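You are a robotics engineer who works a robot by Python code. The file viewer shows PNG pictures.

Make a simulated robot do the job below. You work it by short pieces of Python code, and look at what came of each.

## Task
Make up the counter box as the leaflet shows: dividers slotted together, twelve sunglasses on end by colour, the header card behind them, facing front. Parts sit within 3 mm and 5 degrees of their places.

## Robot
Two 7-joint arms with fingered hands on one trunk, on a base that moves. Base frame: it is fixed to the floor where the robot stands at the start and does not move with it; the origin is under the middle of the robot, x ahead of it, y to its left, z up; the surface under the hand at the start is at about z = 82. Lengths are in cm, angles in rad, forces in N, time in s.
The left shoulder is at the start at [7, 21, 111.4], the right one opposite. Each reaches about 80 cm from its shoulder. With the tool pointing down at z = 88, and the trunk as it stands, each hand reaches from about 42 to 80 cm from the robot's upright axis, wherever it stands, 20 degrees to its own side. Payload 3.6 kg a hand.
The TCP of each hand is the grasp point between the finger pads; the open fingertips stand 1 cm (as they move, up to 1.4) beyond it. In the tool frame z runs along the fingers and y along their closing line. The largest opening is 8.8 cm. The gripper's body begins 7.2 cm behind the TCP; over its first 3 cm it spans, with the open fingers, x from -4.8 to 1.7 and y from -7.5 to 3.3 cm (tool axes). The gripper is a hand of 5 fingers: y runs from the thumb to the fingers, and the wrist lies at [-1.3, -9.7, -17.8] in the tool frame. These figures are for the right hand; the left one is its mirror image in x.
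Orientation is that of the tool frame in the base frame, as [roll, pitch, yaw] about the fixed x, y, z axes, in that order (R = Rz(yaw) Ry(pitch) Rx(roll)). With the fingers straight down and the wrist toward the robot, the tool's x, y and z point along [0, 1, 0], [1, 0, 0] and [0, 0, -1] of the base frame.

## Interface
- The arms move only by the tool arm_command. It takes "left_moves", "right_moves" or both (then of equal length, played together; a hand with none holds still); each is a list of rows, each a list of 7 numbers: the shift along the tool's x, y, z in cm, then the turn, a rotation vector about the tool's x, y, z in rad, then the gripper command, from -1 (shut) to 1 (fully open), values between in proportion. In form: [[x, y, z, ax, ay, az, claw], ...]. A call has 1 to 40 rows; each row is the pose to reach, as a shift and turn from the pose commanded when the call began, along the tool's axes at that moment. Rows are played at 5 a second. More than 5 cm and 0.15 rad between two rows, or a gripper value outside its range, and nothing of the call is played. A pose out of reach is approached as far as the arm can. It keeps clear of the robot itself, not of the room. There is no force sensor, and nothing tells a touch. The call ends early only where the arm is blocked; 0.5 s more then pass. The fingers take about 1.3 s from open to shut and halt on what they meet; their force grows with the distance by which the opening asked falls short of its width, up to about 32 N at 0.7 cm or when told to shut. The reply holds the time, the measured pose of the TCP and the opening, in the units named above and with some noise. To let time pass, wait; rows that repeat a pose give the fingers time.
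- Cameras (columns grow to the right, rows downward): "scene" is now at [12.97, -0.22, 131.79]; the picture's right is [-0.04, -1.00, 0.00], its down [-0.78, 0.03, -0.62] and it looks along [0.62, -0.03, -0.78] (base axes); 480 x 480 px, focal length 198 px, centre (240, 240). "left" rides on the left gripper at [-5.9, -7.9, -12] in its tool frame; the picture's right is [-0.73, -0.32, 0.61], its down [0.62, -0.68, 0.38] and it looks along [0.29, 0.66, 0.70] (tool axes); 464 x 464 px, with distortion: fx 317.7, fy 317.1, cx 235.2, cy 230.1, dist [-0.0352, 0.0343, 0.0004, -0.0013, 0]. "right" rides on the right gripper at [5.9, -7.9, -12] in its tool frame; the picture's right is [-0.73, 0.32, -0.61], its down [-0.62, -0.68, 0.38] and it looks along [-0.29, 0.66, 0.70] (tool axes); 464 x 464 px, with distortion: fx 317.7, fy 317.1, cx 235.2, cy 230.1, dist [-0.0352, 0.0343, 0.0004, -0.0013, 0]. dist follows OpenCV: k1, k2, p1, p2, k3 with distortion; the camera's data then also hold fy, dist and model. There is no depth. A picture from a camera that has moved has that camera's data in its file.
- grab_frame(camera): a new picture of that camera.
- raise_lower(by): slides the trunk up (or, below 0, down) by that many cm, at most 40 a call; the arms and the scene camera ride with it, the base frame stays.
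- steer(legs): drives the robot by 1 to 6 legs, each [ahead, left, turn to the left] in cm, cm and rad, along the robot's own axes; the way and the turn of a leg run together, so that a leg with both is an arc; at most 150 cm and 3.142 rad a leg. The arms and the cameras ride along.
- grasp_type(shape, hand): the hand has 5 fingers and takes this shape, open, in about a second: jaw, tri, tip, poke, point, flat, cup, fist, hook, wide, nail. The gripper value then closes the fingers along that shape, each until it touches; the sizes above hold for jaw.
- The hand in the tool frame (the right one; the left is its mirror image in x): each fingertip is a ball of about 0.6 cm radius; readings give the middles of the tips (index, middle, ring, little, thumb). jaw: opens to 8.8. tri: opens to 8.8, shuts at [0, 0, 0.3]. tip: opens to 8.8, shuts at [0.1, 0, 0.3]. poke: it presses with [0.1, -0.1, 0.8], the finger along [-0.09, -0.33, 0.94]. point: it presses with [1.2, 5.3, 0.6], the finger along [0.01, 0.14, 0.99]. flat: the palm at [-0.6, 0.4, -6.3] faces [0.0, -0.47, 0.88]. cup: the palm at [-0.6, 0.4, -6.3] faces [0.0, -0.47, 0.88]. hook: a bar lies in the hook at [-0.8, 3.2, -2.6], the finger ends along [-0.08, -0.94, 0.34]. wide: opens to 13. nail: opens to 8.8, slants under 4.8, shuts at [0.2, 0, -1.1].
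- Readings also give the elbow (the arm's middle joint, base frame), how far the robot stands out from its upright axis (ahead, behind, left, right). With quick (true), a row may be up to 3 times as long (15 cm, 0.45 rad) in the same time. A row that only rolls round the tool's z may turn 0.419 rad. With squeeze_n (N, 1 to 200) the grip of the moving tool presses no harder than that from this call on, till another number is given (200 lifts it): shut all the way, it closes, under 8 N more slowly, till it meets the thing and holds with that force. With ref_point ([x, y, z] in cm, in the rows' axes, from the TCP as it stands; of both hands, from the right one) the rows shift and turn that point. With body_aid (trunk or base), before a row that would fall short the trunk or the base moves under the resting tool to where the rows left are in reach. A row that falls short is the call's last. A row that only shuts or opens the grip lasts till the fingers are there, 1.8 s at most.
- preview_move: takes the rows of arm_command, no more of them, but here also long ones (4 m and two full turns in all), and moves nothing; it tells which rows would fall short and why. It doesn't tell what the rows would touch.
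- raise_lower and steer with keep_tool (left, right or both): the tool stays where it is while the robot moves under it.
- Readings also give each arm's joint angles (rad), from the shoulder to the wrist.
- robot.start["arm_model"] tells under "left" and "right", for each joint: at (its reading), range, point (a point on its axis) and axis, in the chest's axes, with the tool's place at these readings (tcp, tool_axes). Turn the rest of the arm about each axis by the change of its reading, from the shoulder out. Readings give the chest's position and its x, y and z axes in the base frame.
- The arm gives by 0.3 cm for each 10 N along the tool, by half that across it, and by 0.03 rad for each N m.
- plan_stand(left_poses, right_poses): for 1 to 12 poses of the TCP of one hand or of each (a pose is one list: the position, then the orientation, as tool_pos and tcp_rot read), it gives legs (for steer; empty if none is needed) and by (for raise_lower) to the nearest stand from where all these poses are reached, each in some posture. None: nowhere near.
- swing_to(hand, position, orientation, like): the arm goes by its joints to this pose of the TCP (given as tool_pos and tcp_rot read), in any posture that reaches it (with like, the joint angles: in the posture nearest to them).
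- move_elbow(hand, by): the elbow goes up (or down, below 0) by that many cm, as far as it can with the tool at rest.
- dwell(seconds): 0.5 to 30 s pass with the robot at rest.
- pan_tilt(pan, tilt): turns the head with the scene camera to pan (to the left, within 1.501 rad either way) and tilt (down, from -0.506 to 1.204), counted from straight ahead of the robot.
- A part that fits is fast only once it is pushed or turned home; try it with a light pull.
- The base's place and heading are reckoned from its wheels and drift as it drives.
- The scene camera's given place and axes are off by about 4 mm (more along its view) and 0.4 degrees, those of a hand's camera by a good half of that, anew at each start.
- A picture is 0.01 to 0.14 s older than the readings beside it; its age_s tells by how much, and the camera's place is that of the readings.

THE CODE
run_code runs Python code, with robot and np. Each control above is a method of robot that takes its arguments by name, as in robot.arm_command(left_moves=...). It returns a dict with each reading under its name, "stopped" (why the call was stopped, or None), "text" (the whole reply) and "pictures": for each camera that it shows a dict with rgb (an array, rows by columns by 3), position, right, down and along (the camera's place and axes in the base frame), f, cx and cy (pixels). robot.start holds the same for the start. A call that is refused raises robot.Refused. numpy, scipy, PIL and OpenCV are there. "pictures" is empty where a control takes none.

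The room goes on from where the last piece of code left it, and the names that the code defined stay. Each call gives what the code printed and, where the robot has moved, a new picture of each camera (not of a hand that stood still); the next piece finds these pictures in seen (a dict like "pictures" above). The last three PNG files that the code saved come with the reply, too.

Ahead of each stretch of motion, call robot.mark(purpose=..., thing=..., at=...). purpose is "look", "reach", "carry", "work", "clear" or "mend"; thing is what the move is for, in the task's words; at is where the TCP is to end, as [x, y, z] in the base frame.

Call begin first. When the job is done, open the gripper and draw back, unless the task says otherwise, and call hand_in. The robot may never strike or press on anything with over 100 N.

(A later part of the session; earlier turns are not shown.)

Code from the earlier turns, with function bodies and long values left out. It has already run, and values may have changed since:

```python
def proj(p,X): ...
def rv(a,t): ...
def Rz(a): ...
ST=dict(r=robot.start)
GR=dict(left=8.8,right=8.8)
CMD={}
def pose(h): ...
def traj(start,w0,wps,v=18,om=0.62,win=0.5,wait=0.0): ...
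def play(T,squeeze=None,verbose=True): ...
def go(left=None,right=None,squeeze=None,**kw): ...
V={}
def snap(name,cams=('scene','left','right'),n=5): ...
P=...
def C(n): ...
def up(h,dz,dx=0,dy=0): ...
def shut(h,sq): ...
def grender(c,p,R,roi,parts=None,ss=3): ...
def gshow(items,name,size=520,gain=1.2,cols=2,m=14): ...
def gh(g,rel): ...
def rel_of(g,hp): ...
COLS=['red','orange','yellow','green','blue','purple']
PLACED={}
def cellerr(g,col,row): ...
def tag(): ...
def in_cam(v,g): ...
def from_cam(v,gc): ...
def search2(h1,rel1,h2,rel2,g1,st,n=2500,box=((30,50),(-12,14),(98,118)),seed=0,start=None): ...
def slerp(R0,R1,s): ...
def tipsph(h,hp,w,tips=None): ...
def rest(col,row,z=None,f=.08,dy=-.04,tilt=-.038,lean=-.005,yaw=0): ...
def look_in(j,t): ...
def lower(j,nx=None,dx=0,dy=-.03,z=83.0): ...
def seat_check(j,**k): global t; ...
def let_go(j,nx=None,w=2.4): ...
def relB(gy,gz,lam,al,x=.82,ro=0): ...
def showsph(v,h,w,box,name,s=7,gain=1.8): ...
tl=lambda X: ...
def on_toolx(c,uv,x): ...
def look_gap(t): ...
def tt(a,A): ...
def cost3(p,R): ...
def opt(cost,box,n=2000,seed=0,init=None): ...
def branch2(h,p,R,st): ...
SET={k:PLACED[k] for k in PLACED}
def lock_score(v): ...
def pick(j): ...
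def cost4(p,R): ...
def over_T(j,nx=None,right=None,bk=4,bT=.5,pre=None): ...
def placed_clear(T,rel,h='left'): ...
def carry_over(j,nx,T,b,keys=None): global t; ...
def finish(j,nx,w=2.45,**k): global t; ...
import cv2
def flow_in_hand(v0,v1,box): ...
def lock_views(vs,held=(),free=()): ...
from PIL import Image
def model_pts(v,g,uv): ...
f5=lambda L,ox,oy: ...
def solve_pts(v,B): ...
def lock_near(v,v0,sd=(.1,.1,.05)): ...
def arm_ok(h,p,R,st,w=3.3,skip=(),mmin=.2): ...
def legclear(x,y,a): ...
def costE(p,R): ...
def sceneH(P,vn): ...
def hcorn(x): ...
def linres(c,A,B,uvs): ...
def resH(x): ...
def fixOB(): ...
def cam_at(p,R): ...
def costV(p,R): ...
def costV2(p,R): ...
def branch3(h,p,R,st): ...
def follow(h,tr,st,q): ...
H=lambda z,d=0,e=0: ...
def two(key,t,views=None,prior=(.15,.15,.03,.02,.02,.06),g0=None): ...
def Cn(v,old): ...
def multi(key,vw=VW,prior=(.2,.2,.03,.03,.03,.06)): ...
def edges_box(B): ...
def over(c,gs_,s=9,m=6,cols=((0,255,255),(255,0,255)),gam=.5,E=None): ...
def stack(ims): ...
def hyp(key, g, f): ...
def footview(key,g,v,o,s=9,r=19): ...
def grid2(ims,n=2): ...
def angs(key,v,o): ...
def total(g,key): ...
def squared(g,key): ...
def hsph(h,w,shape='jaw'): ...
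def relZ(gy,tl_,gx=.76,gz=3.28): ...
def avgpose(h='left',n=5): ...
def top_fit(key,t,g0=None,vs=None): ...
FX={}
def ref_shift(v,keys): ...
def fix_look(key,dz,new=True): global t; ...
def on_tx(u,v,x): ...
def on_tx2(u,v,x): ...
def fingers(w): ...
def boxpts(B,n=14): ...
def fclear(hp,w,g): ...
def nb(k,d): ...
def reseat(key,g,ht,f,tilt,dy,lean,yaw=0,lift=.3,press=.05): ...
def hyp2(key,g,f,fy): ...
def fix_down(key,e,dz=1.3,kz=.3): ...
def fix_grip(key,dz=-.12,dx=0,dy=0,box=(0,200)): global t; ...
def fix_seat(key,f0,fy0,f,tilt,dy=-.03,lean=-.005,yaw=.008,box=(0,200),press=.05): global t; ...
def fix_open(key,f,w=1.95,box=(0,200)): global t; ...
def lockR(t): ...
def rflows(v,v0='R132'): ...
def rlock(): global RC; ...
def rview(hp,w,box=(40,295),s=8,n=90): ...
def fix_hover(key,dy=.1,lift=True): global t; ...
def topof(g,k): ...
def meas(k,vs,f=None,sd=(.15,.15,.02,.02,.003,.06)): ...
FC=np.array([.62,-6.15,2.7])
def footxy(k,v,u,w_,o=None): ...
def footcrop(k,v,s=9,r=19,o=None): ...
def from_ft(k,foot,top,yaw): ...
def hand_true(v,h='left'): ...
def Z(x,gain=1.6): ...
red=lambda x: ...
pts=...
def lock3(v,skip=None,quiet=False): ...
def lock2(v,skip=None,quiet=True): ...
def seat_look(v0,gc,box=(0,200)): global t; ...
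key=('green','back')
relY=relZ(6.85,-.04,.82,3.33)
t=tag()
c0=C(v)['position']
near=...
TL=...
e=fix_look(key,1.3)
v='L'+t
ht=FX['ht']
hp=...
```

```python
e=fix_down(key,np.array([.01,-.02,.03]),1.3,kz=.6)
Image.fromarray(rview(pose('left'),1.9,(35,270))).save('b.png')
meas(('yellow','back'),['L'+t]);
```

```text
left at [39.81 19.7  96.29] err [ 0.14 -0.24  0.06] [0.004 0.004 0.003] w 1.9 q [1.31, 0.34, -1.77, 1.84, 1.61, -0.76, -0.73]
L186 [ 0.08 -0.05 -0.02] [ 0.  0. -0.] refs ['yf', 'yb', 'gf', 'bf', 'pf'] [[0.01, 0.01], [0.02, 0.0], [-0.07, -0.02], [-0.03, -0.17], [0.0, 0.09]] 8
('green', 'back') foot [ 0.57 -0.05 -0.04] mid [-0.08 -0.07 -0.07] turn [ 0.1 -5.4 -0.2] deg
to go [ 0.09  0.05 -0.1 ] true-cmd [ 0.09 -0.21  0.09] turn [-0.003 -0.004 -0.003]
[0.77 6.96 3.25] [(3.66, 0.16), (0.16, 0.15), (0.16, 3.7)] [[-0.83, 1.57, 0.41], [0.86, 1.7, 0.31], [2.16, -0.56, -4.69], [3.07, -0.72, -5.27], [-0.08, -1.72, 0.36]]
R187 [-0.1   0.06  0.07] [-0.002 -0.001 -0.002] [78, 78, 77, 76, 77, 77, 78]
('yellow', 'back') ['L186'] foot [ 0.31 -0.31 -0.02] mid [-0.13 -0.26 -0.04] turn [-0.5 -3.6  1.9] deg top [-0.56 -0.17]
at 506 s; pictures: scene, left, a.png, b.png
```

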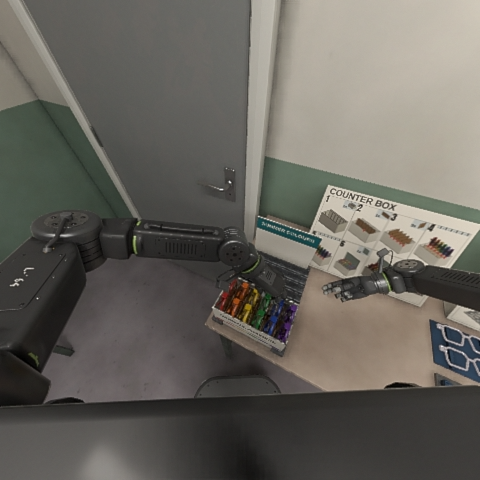

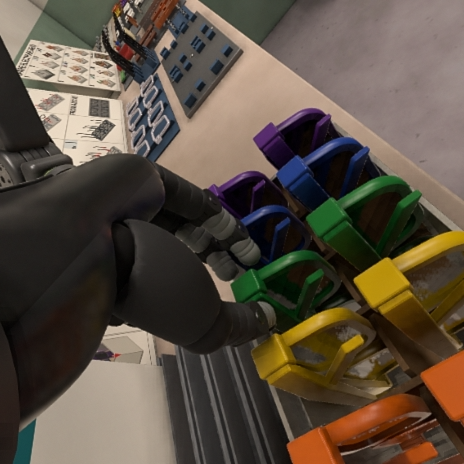

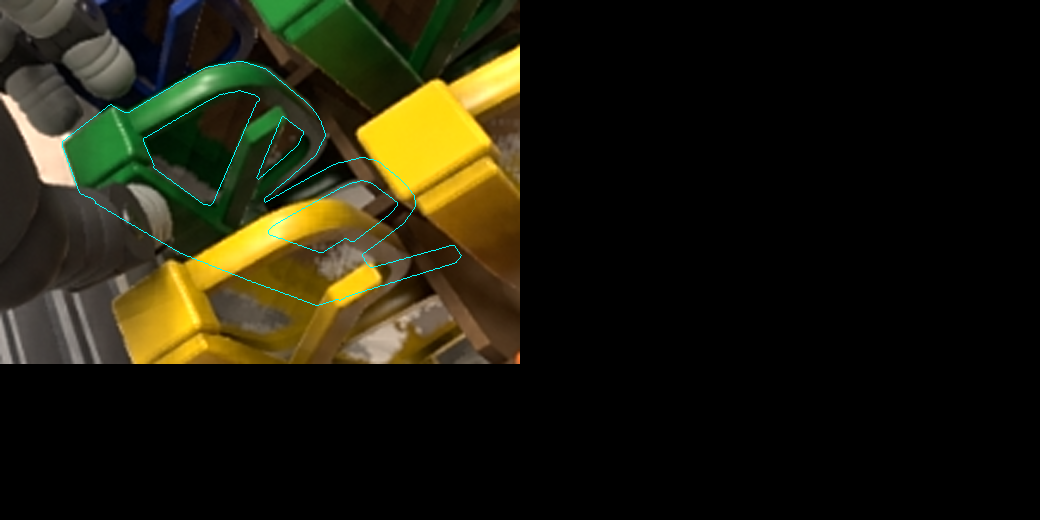

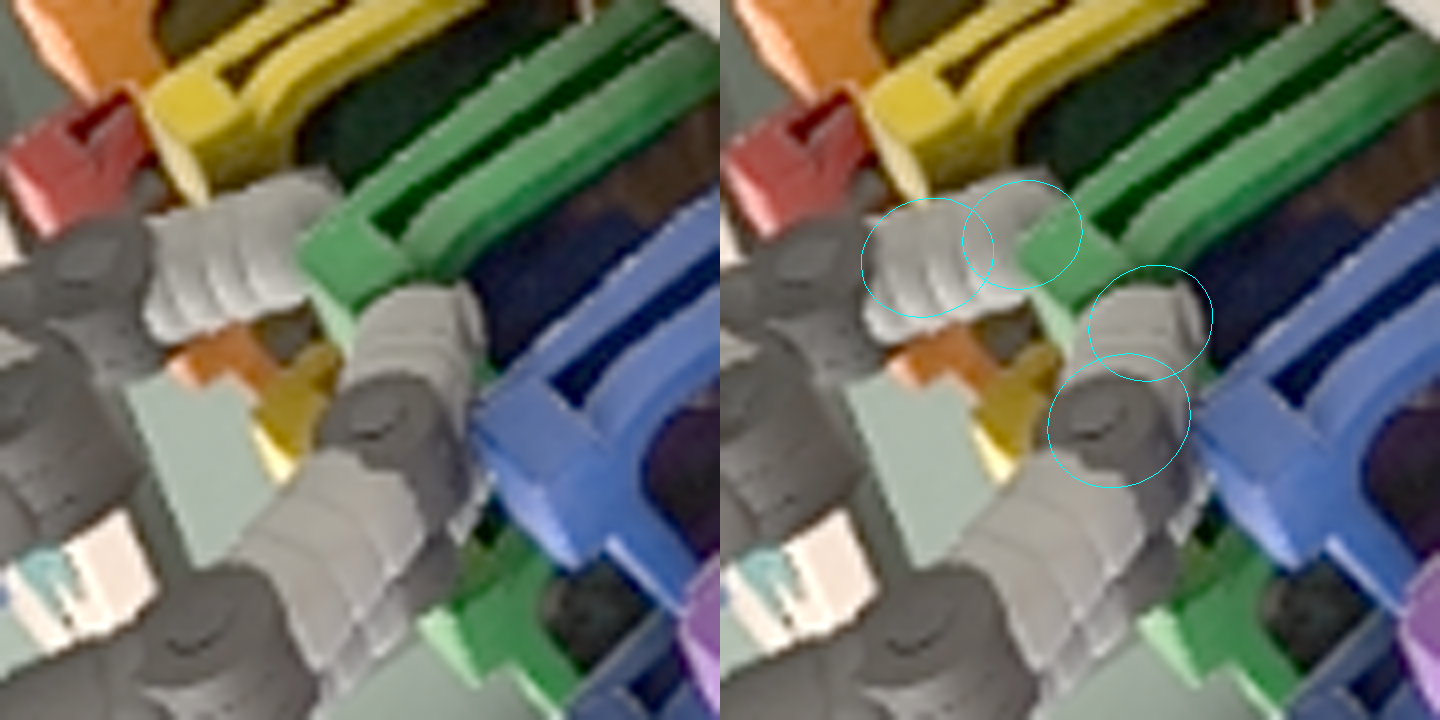

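```python
GB=(35,270)
go(left=[dict(p=up('left',-.08,.06,.02),R=CMD['left'][1],v=2)],win=.1)
shut('left',5);print(ST['r']['left_fingertips'])
t=tag();snap(t,('left',));v='L'+t;lock2(v,key);rlock()
g=two(key,t,views=[v,RC],g0=hyp2(key,FX['g'],.52,-.05),prior=(.15,.15,.03,.004,.004,.06));ht=hand_true(v);print(topof(g,key),rel_of(g,ht)[0].round(2),(ht[0]-CMD['left'][0]).round(2))
g_=two(key,t,views=[v,RC],g0=g,prior=(.15,.15,.03,.03,.02,.06))
gshow([(v,*g),(RC,*g)],'a.png',m=15,gain=1.5);Image.fromarray(rview(pose('left'),1.4,GB)).save('b.png');FX.update(g=g,ht=ht)
```

```text
left at [39.82 19.7  96.28] err [ 0.09 -0.26  0.13] [0.001 0.006 0.003] w 1.9 q [1.31, 0.34, -1.77, 1.84, 1.61, -0.76, -0.73]
left at [39.7  19.93 96.29] err [-0.03 -0.03  0.14] [0.003 0.003 0.005] w 0.9 q [1.31, 0.34, -1.77, 1.84, 1.61, -0.76, -0.73]
[[-0.84, 1.08, 0.42], [0.83, 1.23, 0.27], [2.1, -0.51, -4.86], [2.97, -0.76, -5.44], [-0.01, -1.27, 0.3]]
L188 [ 0.01 -0.04 -0.1 ] [ 0.     0.001 -0.001] refs ['yf', 'yb', 'gf', 'bf', 'pf'] [[0.02, -0.01], [0.04, 0.01], [-0.09, -0.04], [-0.04, -0.21], [-0.01, 0.03]] 7
R189 [-0.09  0.06  0.07] [-0.002 -0.002 -0.002] [78, 78, 78, 47, 78, 78, 78]
('green', 'back') foot [ 0.54 -0.09 -0.03] mid [-0.08 -0.1  -0.06] turn [ 0.1 -5.2 -1.1] deg total 5.3
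[-0.72 -0.13  0.01] [0.87 6.87 3.28] [ 0.09 -0.17  0.1 ]
('green', 'back') foot [ 0.49 -0.07 -0.02] mid [-0.11 -0.09 -0.05] turn [ 0.2 -4.9 -1.6] deg total 5.2
R190 [-0.09  0.    0.07] [-0.001 -0.003 -0.001] [70, 44, 43, 43, 67, 70, 43]
at 508 s; pictures: scene, left, a.png, b.png
```

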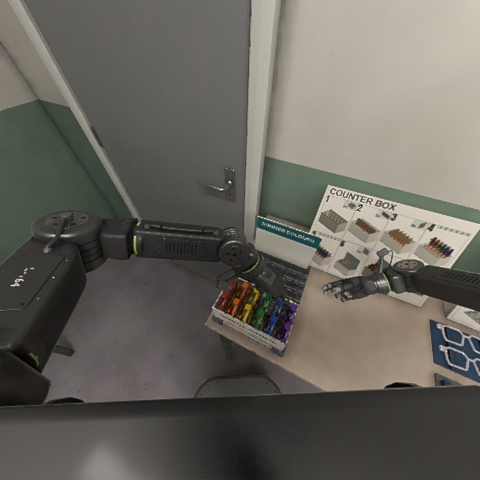

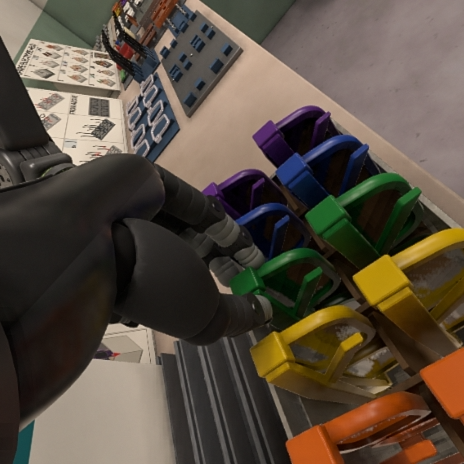

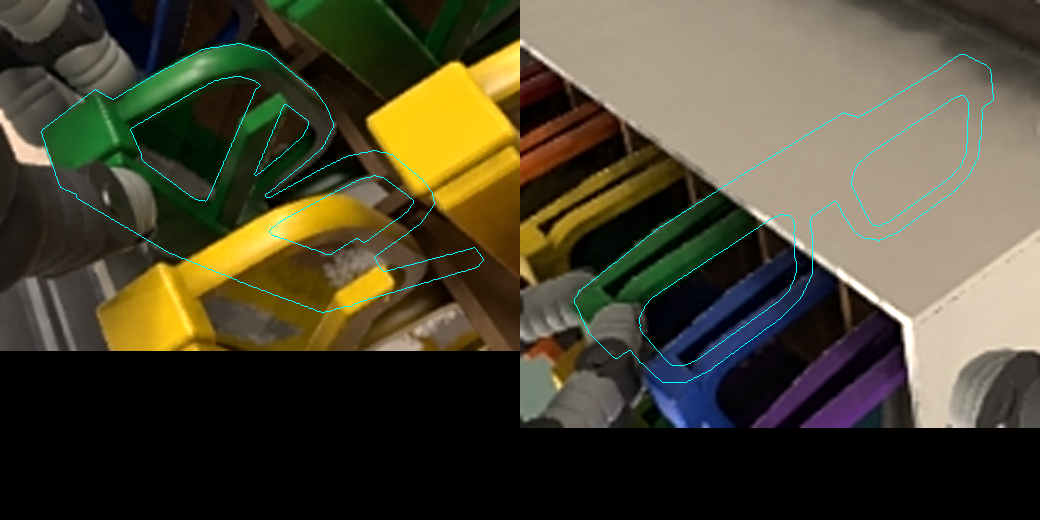

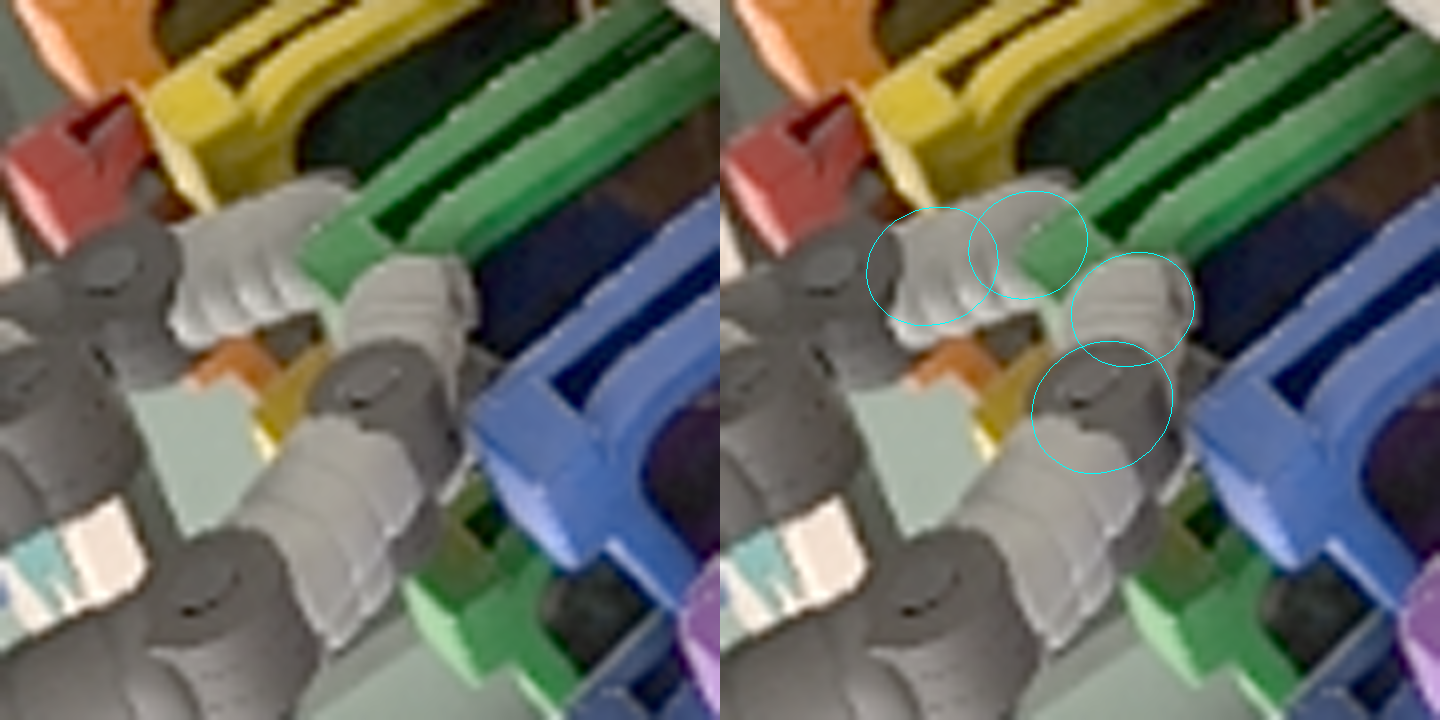

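```python
def hang_look(v0,gc,zfoot,box):
    global t
    t=tag();snap(t,('left',));lock2('L'+t,key);rlock();g=from_cam('L'+t,gc);print('static',cellerr(g,*key),'top',topof(g,key))
    if zfoot is not None: g=(g[0]+[0,0,zfoot-(g[0]+g[1]@[1.2,-6.94,2.2])[2]+P['zs']],g[1])
    g2=two(key,t,views=['L'+t,RC],g0=g,prior=(.2,.2,.03,.03,.03,.06));g1=two(key,t,views=['L'+t],g0=g,prior=(.2,.2,.03,.03,.03,.06));ht=hand_true('L'+t);print(topof(g2,key),ht[0].round(2),rel_of(g2,ht)[0].round(2))
    print(list(zip(pts,[tuple(map(float,x)) for x in flow_in_hand(v0,'L'+t,pts)])));print(ST['r']['left_fingertips'])
    A,B=Z(C(v0)['rgb'],2.2),Z(C('L'+t)['rgb'],2.2);Image.fromarray(np.hstack([A,B])).save('a.png');Image.fromarray(rview(pose('left'),1.4,box)).save('b.png');FX.update(g=g2,ht=ht,gs=g,v='L'+t);return g2
pts=[(245,280),(295,252),(318,272),(336,280),(302,302),(325,292)]
v0=v;gc0=in_cam(v0,g);p0,R0=CMD['left'];R1=Rz(.015)@rv([0,1,0],.058)@R0
go(left=[dict(p=p0+[.08,.03,.42],R=R0,v=2),dict(p=p0+[.25,.1,.42],R=R1,v=1.5,om=.12)],win=.2)
g=hang_look(v0,gc0,None,GB)
```

```text
left at [39.91 19.89 96.44] err [-0.07 -0.17 -0.13] [-0.002 -0.004 -0.001] w 0.89 q [1.3, 0.33, -1.74, 1.8, 1.68, -0.8, -0.75]
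L191 [ 0.09 -0.1  -0.06] [ 0.    -0.001  0.   ] refs ['ob', 'yf', 'yb', 'gf', 'bf', 'pf'] [[0.01, 0.03], [0.01, -0.01], [0.01, -0.01], [-0.06, -0.0], [0.02, -0.17], [-0.01, 0.08]] 12
R192 [-0.09  0.07  0.07] [-0.002 -0.001 -0.003] [75, 75, 75, 47, 75, 75, 75]
static foot [ 0.11 -0.1   0.24] mid [-0.17 -0.09  0.23] turn [-0.1 -2.3 -0.5] deg top [-0.45 -0.09  0.27]
('green', 'back') foot [ 0.16 -0.07  0.24] mid [-0.12 -0.03  0.24] turn [-0.3 -2.4 -1.4] deg total 2.7
('green', 'back') foot [ 0.17 -0.07  0.24] mid [-0.12 -0.04  0.23] turn [-0.3 -2.4 -1.1] deg total 2.7
[-0.42 -0.02  0.28] [40.09 19.83 96.5 ] [0.8  6.87 3.25]
[((245, 280), (0.5, 0.5, 0.94)), ((295, 252), (1.0, 1.75, 0.99)), ((318, 272), (0.5, 2.5, 0.96)), ((336, 280), (-1.0, 2.0, 0.76)), ((302, 302), (-0.75, 1.75, 0.88)), ((325, 292), (-0.75, 1.5, 0.94))]
[[-0.84, 1.08, 0.42], [0.69, 1.3, 0.27], [2.13, -0.56, -5.33], [3.12, -0.65, -5.83], [0.07, -1.37, 0.36]]
R193 [-0.09  0.07  0.07] [-0.002 -0.001 -0.002] [74, 74, 74, 48, 74, 76, 75]
at 509 s; pictures: scene, left, a.png, b.png
```

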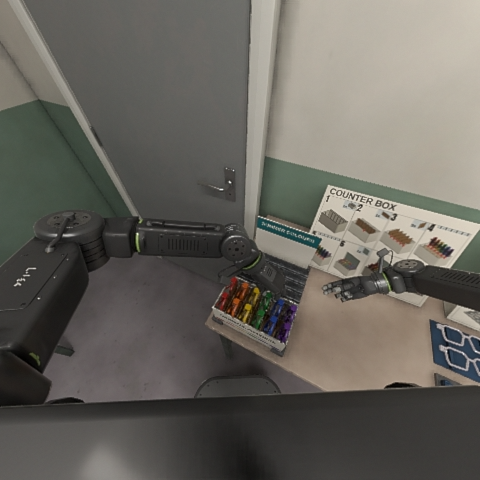

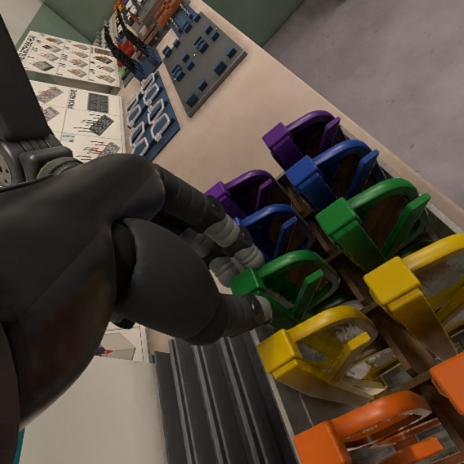

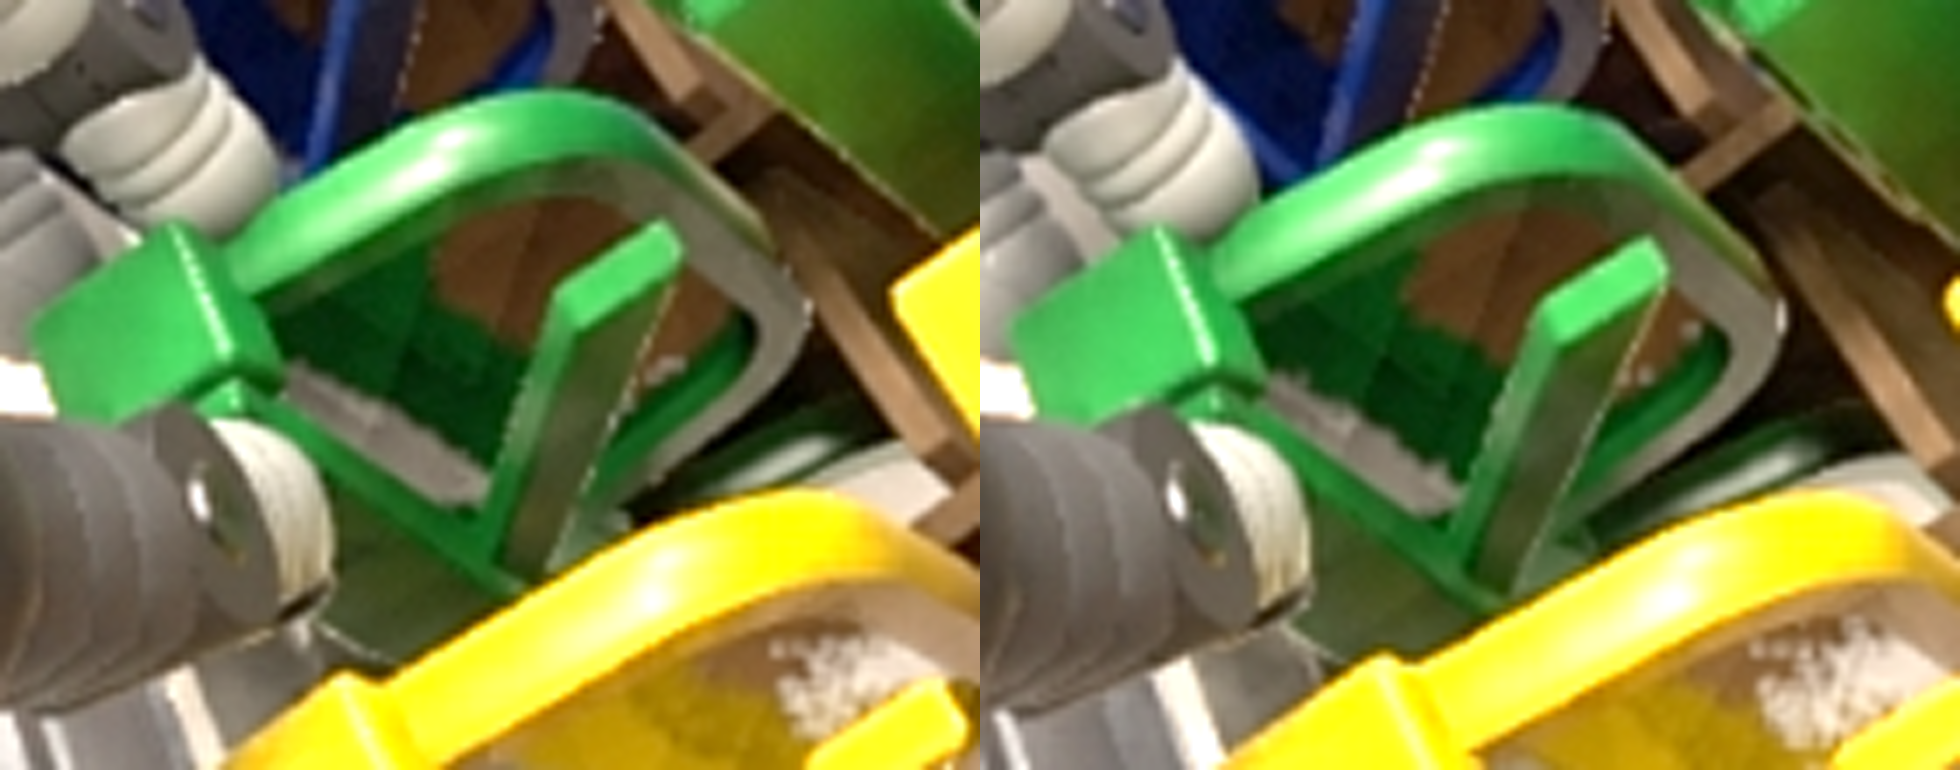

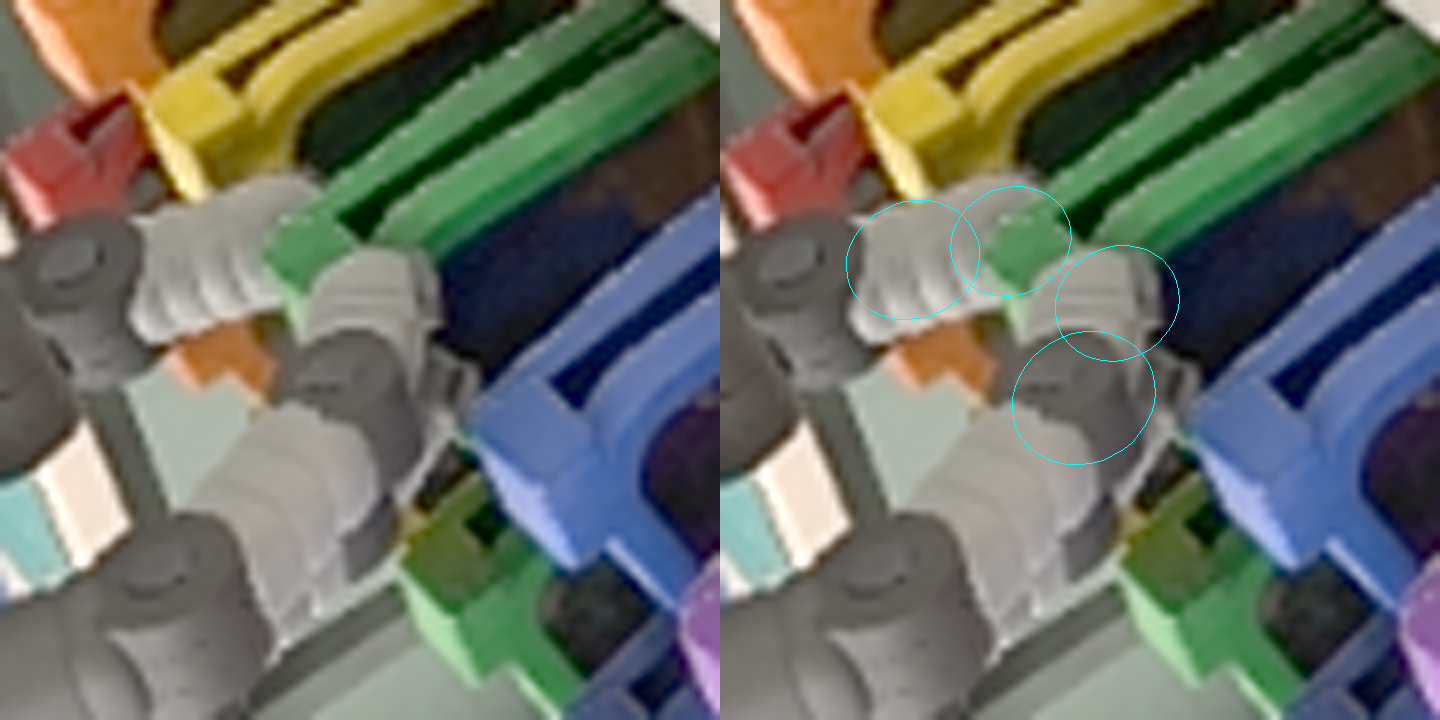

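```python
v0=FX['v'];gc0=in_cam(v0,g);p0,R0=CMD['left'];R1=Rz(.02)@R0
go(left=[dict(p=p0+[0,.04,-.1],R=R1,v=1),dict(p=p0+[0,.04,-.44],R=R1,v=1)],win=.2)
g=hang_look(v0,gc0,-.04,GB)
```

```text
left at [39.98 19.96 96.16] err [-0.   -0.14  0.03] [ 0.001 -0.004 -0.001] w 0.9 q [1.3, 0.33, -1.75, 1.8, 1.66, -0.78, -0.73]
L194 [ 0.07 -0.1  -0.04] [ 0.    -0.001  0.   ] refs ['ob', 'yf', 'yb', 'gf', 'bf', 'pf'] [[-0.0, 0.04], [-0.0, -0.02], [0.02, 0.02], [0.04, 0.01], [0.03, -0.16], [0.04, 0.12]] 10
R195 [-0.07  0.06  0.07] [-0.002 -0.002 -0.001] [72, 72, 71, 44, 71, 72, 72]
static foot [ 0.15  0.03 -0.08] mid [-0.11  0.06 -0.08] turn [-0.2 -2.2 -0.2] deg top [-0.38  0.08 -0.04]
('green', 'back') foot [ 0.18  0.11 -0.03] mid [-0.11  0.08 -0.04] turn [ 0.2 -2.4 -1.4] deg total 2.7
('green', 'back') foot [ 0.18  0.1  -0.04] mid [-0.11  0.08 -0.04] turn [ 0.2 -2.4 -0.8] deg total 2.5
[-0.41  0.03 -0.  ] [40.13 19.94 96.18] [0.85 6.82 3.27]
[((245, 280), (-0.25, 0.25, 0.96)), ((295, 252), (-0.5, -0.25, 0.98)), ((318, 272), (-0.25, -0.25, 0.98)), ((336, 280), (-0.5, -0.5, 0.92)), ((302, 302), (0.0, -1.0, 0.87)), ((325, 292), (0.25, -1.0, 0.91))]
[[-0.84, 1.08, 0.42], [0.69, 1.3, 0.27], [2.13, -0.56, -5.33], [3.12, -0.65, -5.83], [0.07, -1.37, 0.36]]
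R196 [-0.06  0.03  0.07] [-0.001 -0.003 -0.   ] [64, 64, 40, 40, 42, 65, 40]
at 510 s; pictures: scene, left, a.png, b.png
```

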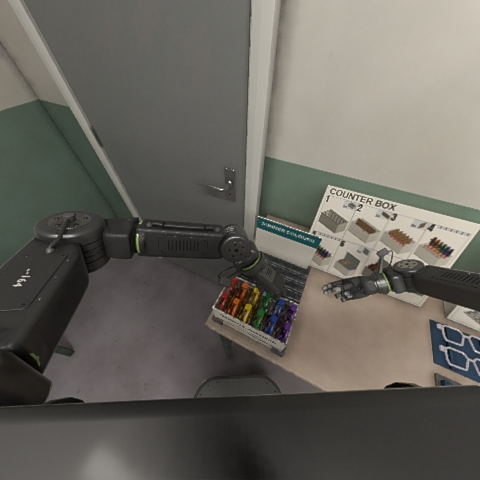

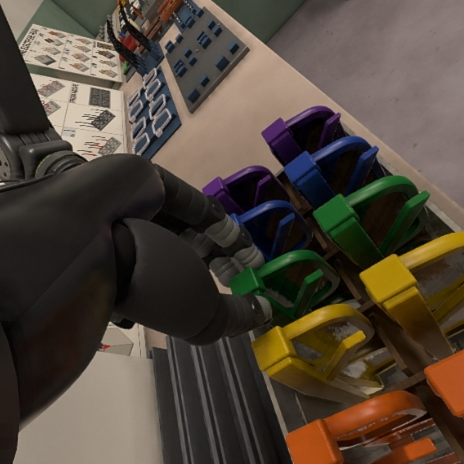

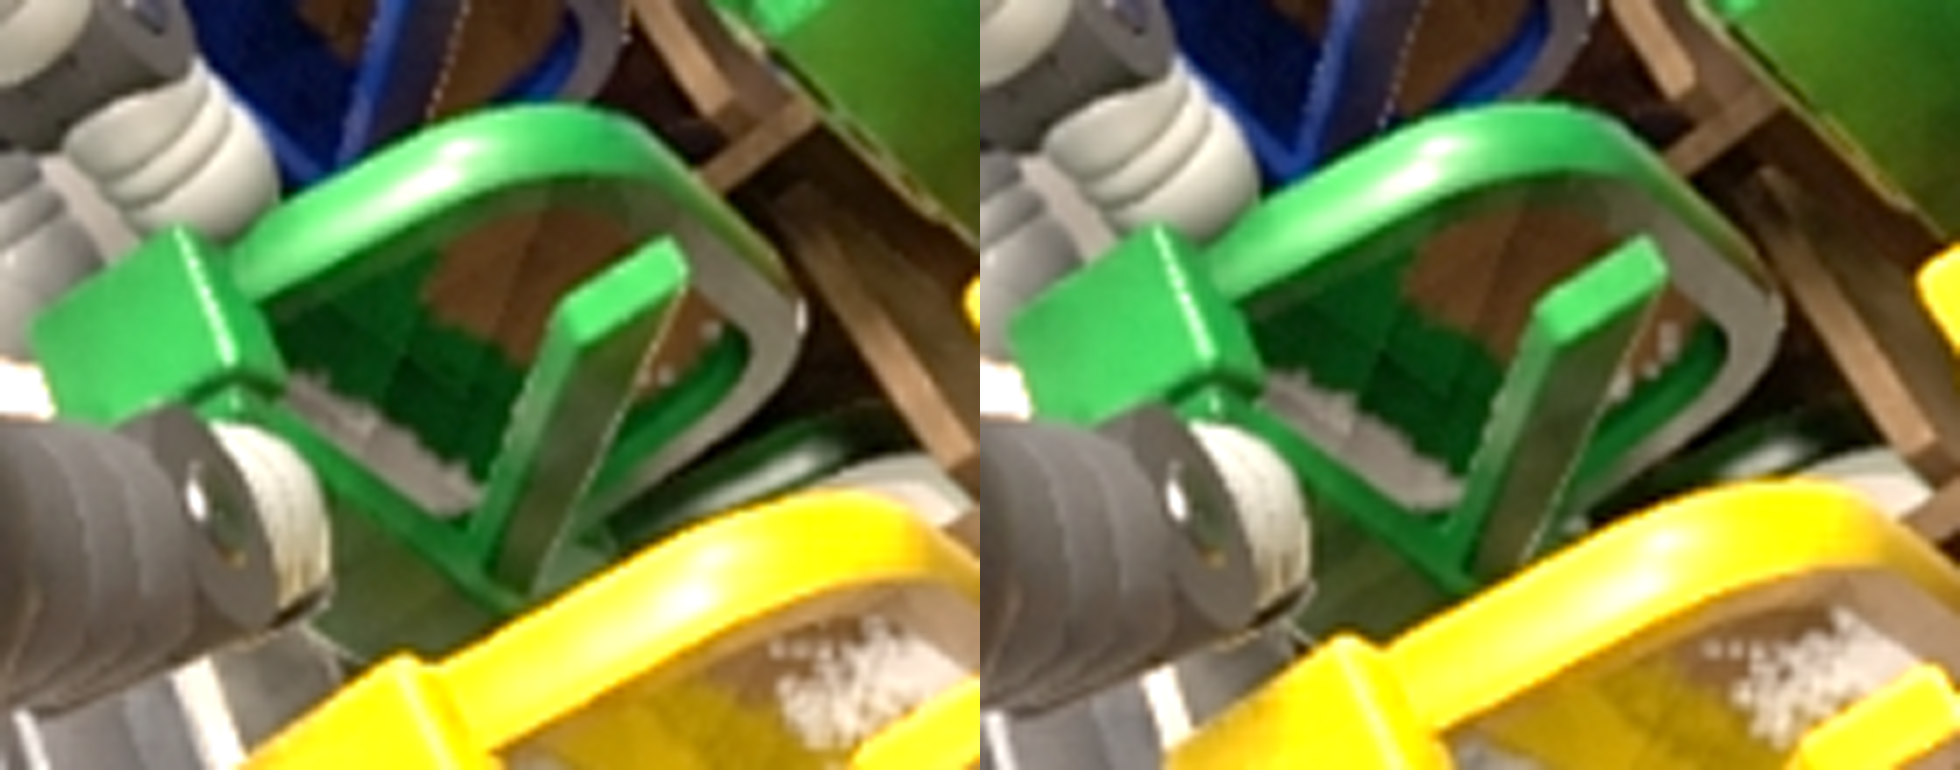

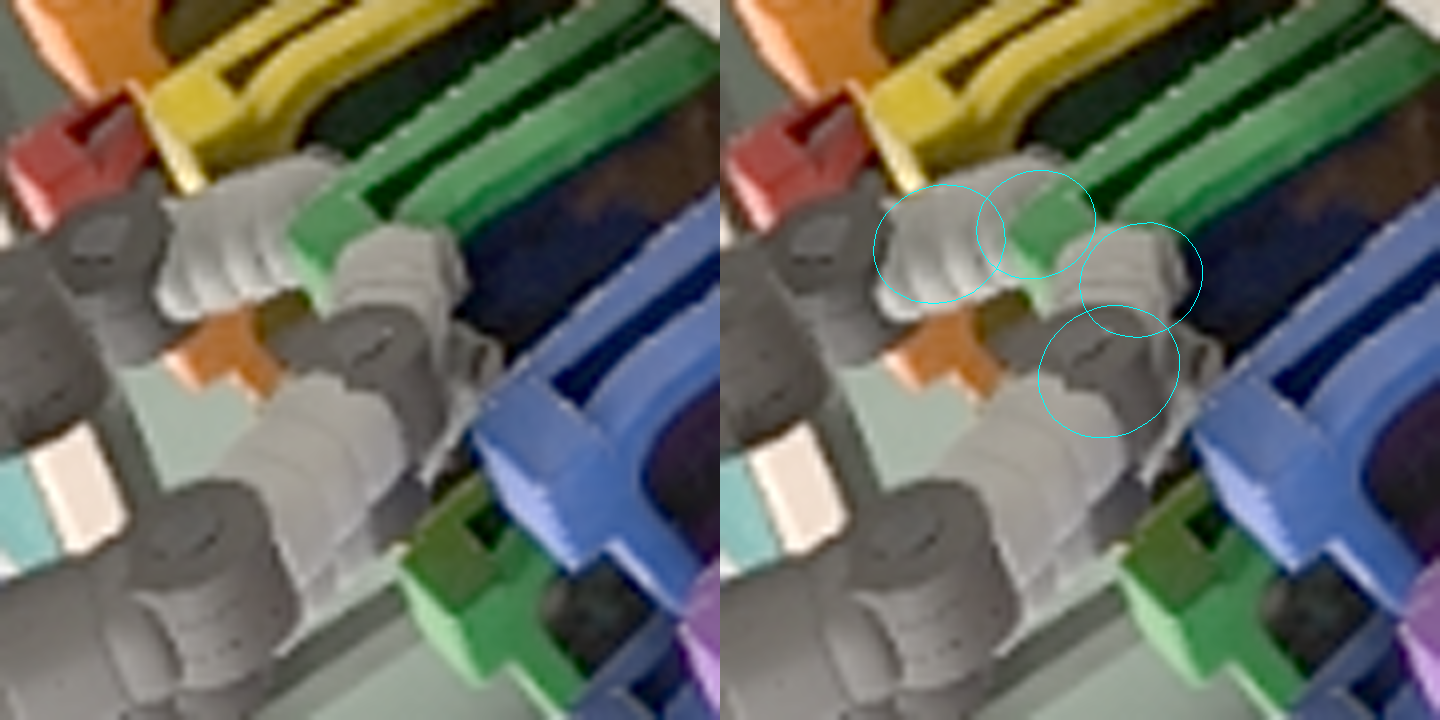

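```python
for w_ in(1.2,1.5,1.7): print(w_,[fclear(FX['ht'],w_,g_) for g_ in(nb(key,-1),FX['g'],nb(key,1))])
def open_look(w,box,dy=0):
    global t
    play({'left':[(up('left',0,0,dy),CMD['left'][1],w)]},squeeze=5);print(ST['r']['left_fingertips'])
    t=tag();snap(t,('left',));lock2('L'+t,key);rlock()
    g=two(key,t,views=['L'+t,RC],g0=FX['g'],prior=(.2,.2,.03,.02,.01,.06));print(topof(g,key));SET[key]=PLACED[key]=g
    gshow([('L'+t,*g),(RC,*g)],'a.png',m=15,gain=1.5);Image.fromarray(rview(pose('left'),w,box)).save('b.png')
    for d in(-1,1):
        i=COLS.index(key[0])+d
        if 0<=i<6: meas((COLS[i],key[1]),['L'+t,RC],sd=(.15,.15,.03,.008,.003,.06))
open_look(1.6,GB,-.03)
```

```text
1.2 [(3.12, 0.16), (-0.31, -0.14), (0.37, 3.53)]
1.5 [(3.27, 0.05), (-0.16, 0.01), (0.28, 3.68)]
1.7 [(3.37, -0.02), (-0.06, 0.1), (0.22, 3.77)]
left at [40.12 19.84 96.  ] err [ 0.14 -0.23 -0.13] [-0.001 -0.001 -0.   ] w 1.4 q [1.3, 0.33, -1.75, 1.79, 1.66, -0.78, -0.74]
[[-0.79, 1.42, 0.45], [0.73, 1.39, 0.28], [1.97, -0.65, -4.91], [3.01, -0.79, -5.41], [0.04, -1.41, 0.3]]
L197 [ 0.05  0.03 -0.13] [ 0. -0. -0.] refs ['ob', 'yf', 'yb', 'gf', 'bf', 'pf'] [[0.03, 0.04], [0.0, -0.01], [0.03, -0.01], [-0.04, 0.02], [0.02, -0.14], [-0.0, 0.14]] 10
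R198 [-0.08  0.07  0.07] [-0.002 -0.002 -0.002] [79, 77, 77, 46, 78, 77, 75]
('green', 'back') foot [ 0.01  0.2  -0.03] mid [-0.3   0.11 -0.04] turn [ 0.8 -2.6 -0.6] deg total 2.8
[-0.62  0.   -0.  ]
R199 [-0.08  0.09  0.08] [-0.002 -0.001 -0.003] [81, 82, 81, 48, 80, 81, 81]
('yellow', 'back') ['L197', 'R199'] foot [ 0.32 -0.23 -0.02] mid [-0.13 -0.23 -0.03] turn [ 0.  -3.6  0.9] deg top [-0.56 -0.22]
('blue', 'back') ['L197', 'R199'] foot [ 0.5  -0.14 -0.02] mid [-0.12 -0.11 -0.05] turn [-0.2 -5.2 -1.2] deg top [-0.77 -0.1 ]
at 511 s; pictures: scene, left, a.png, b.png
```

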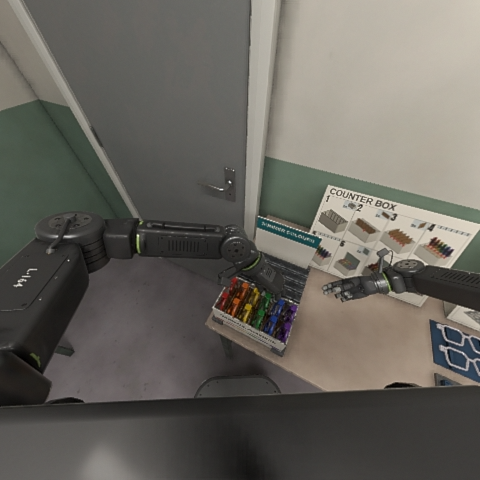

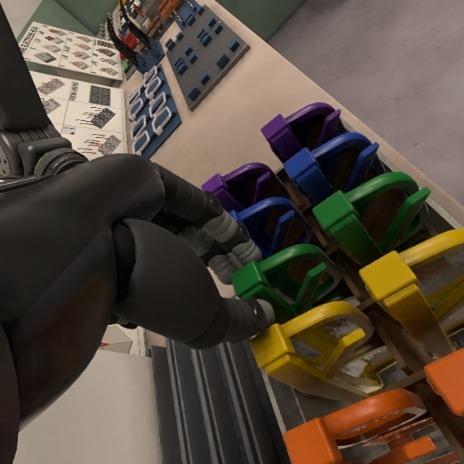

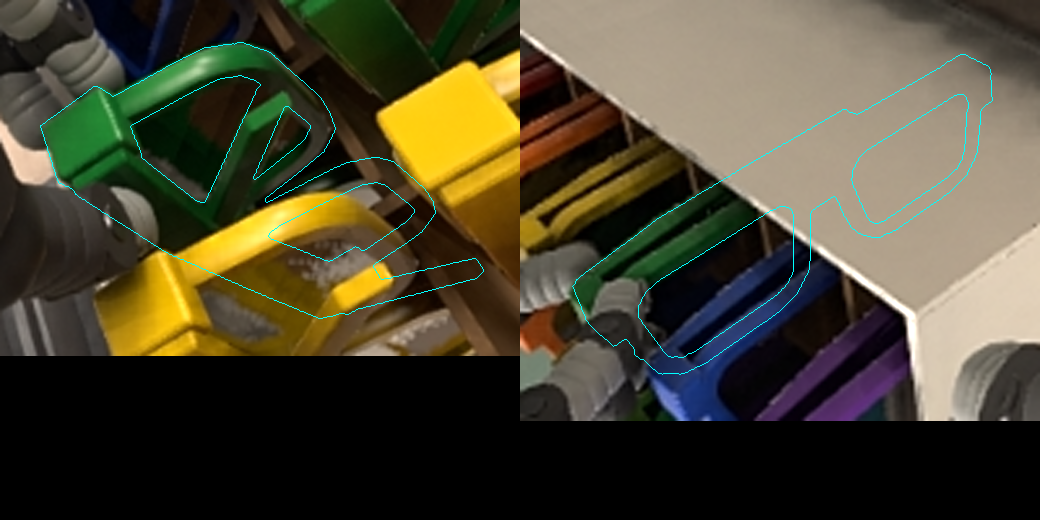

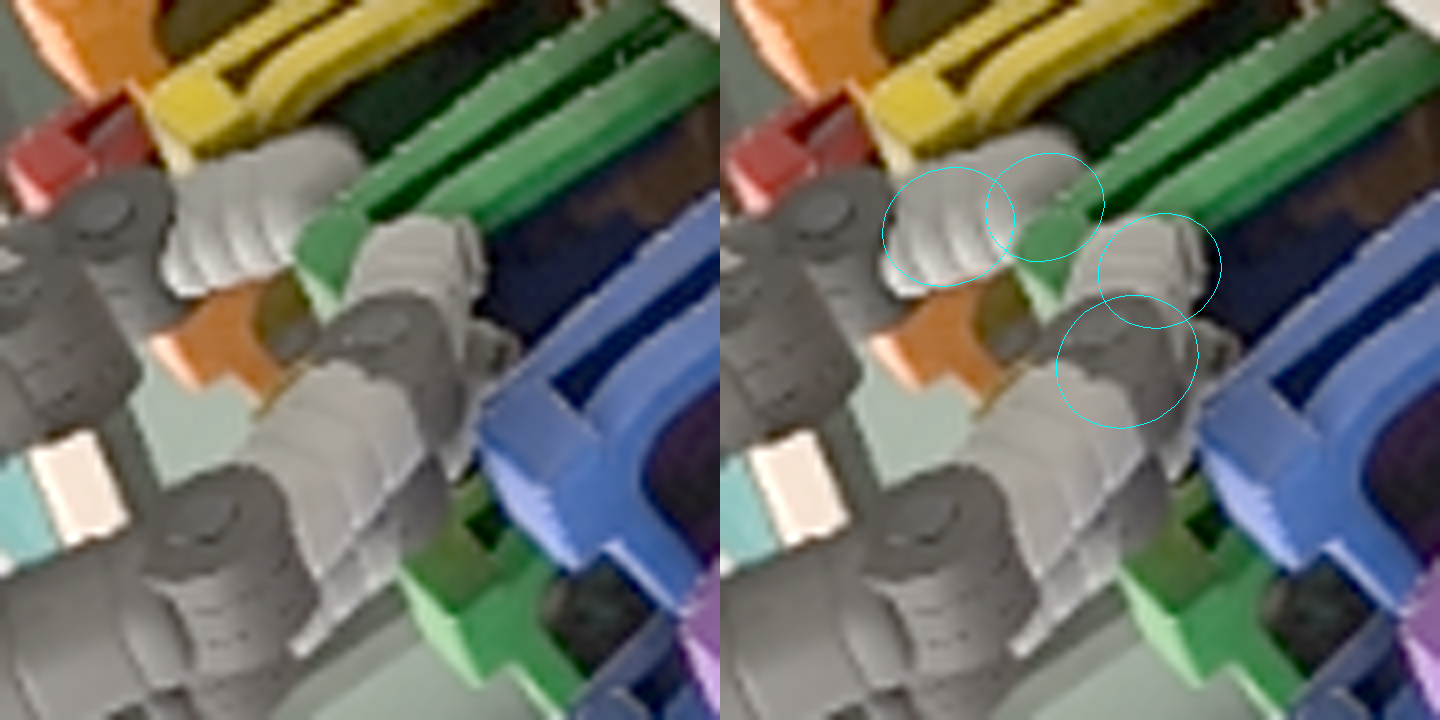

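```python
SET[key]=PLACED[key]=hyp2(key,SET[key],.18,.03)
key=('blue','back');relY=relZ(6.85,-.04,.82,3.33);BB=(60,300)
e=fix_hover(key,dy=.15);v='L'+t;rlock()
Image.fromarray(grid2([footcrop(k,v) for k in[('green','back'),('yellow','back')]],1)).save('b.png')
for k in[('yellow','back'),('green','back'),('blue','back'),('purple','back')]: meas(k,[v,RC])
```

```text
clear 0.51
left at [39.71 16.33 97.62] err [-0.01  0.01  0.11] [ 0.001 -0.004  0.005] w 2.08 q [1.34, 0.25, -1.77, 1.84, 1.57, -0.74, -0.61]
L200 [ 0.07 -0.04  0.06] [ 0.    -0.001  0.   ] refs ['yb', 'gf', 'gb', 'bf', 'pf'] [[0.04, 0.03], [0.02, -0.0], [-0.05, -0.04], [-0.07, -0.19], [-0.02, 0.08]] 6
('blue', 'back') foot [ 0.53 -0.16 -0.05] mid [-0.09 -0.15 -0.07] turn [-0.1 -5.2  1. ] deg
to go [ 0.06 -0.14 -0.03] true-cmd [ 0.11 -0.03  0.03] turn [-0.002  0.005 -0.001]
R201 [-0.07  0.03  0.07] [-0.001 -0.002 -0.001] [58, 48, 50, 37, 50, 49, 37]
('yellow', 'back') ['L200', 'R201'] foot [ 0.31 -0.16 -0.02] mid [-0.13 -0.18 -0.03] turn [ 0.1 -3.6  2.5] deg top [-0.54 -0.15]
('green', 'back') ['L200', 'R201'] foot [ 0.14 -0.2  -0.04] mid [-0.26 -0.09 -0.05] turn [-0.8 -3.3 -1.3] deg top [-0.67 -0.01]
('blue', 'back') ['L200', 'R201'] foot [ 0.54 -0.34 -0.04] mid [-0.08 -0.23 -0.07] turn [-0.9 -5.2  0.5] deg top [-0.71 -0.11]
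('purple', 'back') ['L200', 'R201'] foot [ 0.48 -0.14 -0.03] mid [-0.12 -0.16 -0.06] turn [ 0.2 -5.  -1.9] deg top [-0.75 -0.22]
at 513 s; pictures: scene, left, a.png, b.png
```

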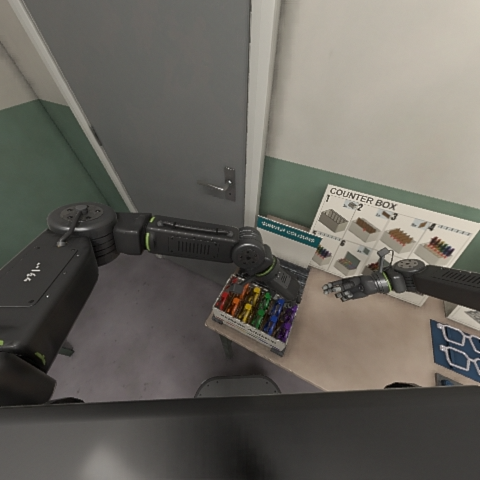

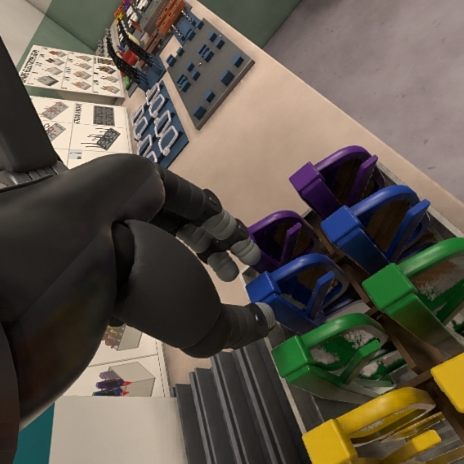

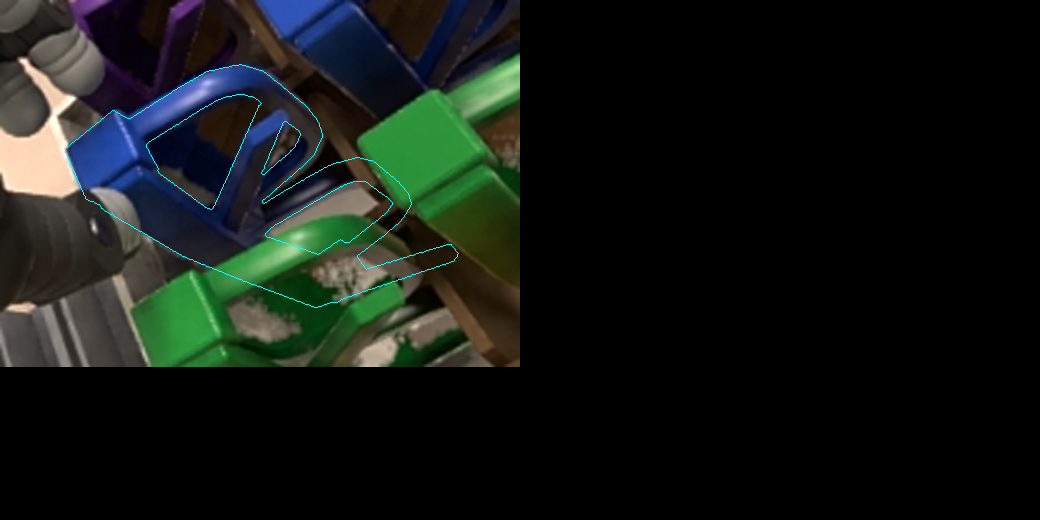

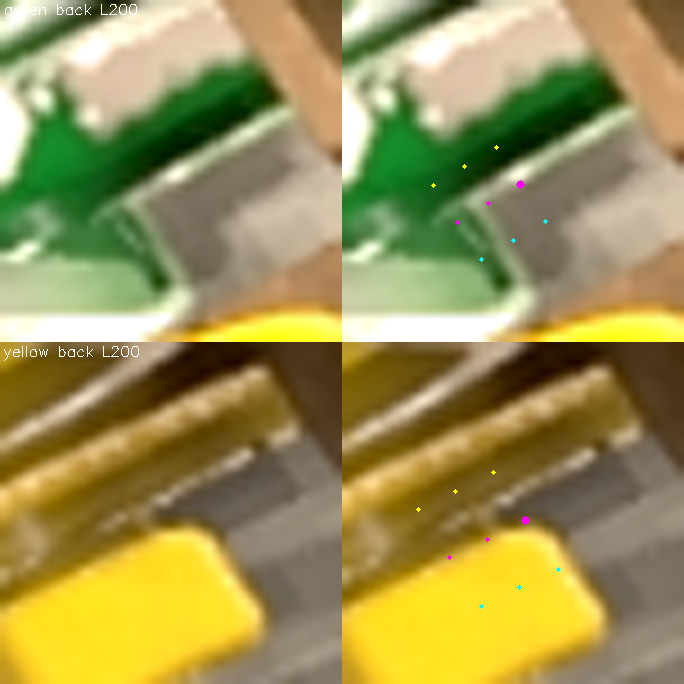

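```python
def footcmp(k,v,g,fs,s=9,r=22,fy=None):
    c=C(v);q0=proj(c,(g[0]+g[1]@FC)[None])[0];lo=np.clip(q0-r,0,464-2*r).astype(int);roi=(lo[0],lo[1],lo[0]+2*r,lo[1]+2*r)
    a=np.clip((c['rgb'][lo[1]:lo[1]+2*r,lo[0]:lo[0]+2*r]/255.),0,1);l,h=np.percentile(a,2),np.percentile(a,85);a=(np.clip((a-l*.7)/(h*1.25-l*.7),0,1)**.8*255).astype(np.uint8);a=cv2.resize(a,None,fx=s,fy=s,interpolation=cv2.INTER_CUBIC);out=[]
    for f in fs:
        gg=hyp(k,g,f) if fy is None else hyp2(k,g,f,fy);b=a.copy()
        m=(cv2.resize(grender(c,*gg,roi),b.shape[:2],interpolation=cv2.INTER_CUBIC)>.5).astype('uint8');cs,_=cv2.findContours(m,cv2.RETR_LIST,cv2.CHAIN_APPROX_NONE);cv2.drawContours(b,cs,-1,(255,0,255),1)
        cv2.putText(b,f'{k[0]} f={f} {total(gg,k)}',(3,14),0,.5,(255,255,255),1);out.append(b)
    return np.hstack(out)
gg=top_fit(('green','back'),None,vs=[v]);print(cellerr(gg,'green','back'),topof(gg,('green','back')))
gy_=top_fit(('yellow','back'),None,vs=['L185']);go_=top_fit(('orange','back'),None,vs=['L183'])
Image.fromarray(np.vstack([footcmp(('green','back'),v,gg,(.15,.3,.45,.6),fy=-.04),footcmp(('yellow','back'),'L185',gy_,(.0,.15,.3,.45),fy=-.18),footcmp(('orange','back'),'L183',go_,(.15,.3,.45,.6),fy=-.1)])).save('a.png')
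```

```text
foot [ 0.13  0.02 -0.04] mid [-0.26  0.   -0.05] turn [ 0.2 -3.3 -1.3] deg [-0.67 -0.04 -0.  ]
at 513 s; pictures: a.png
```

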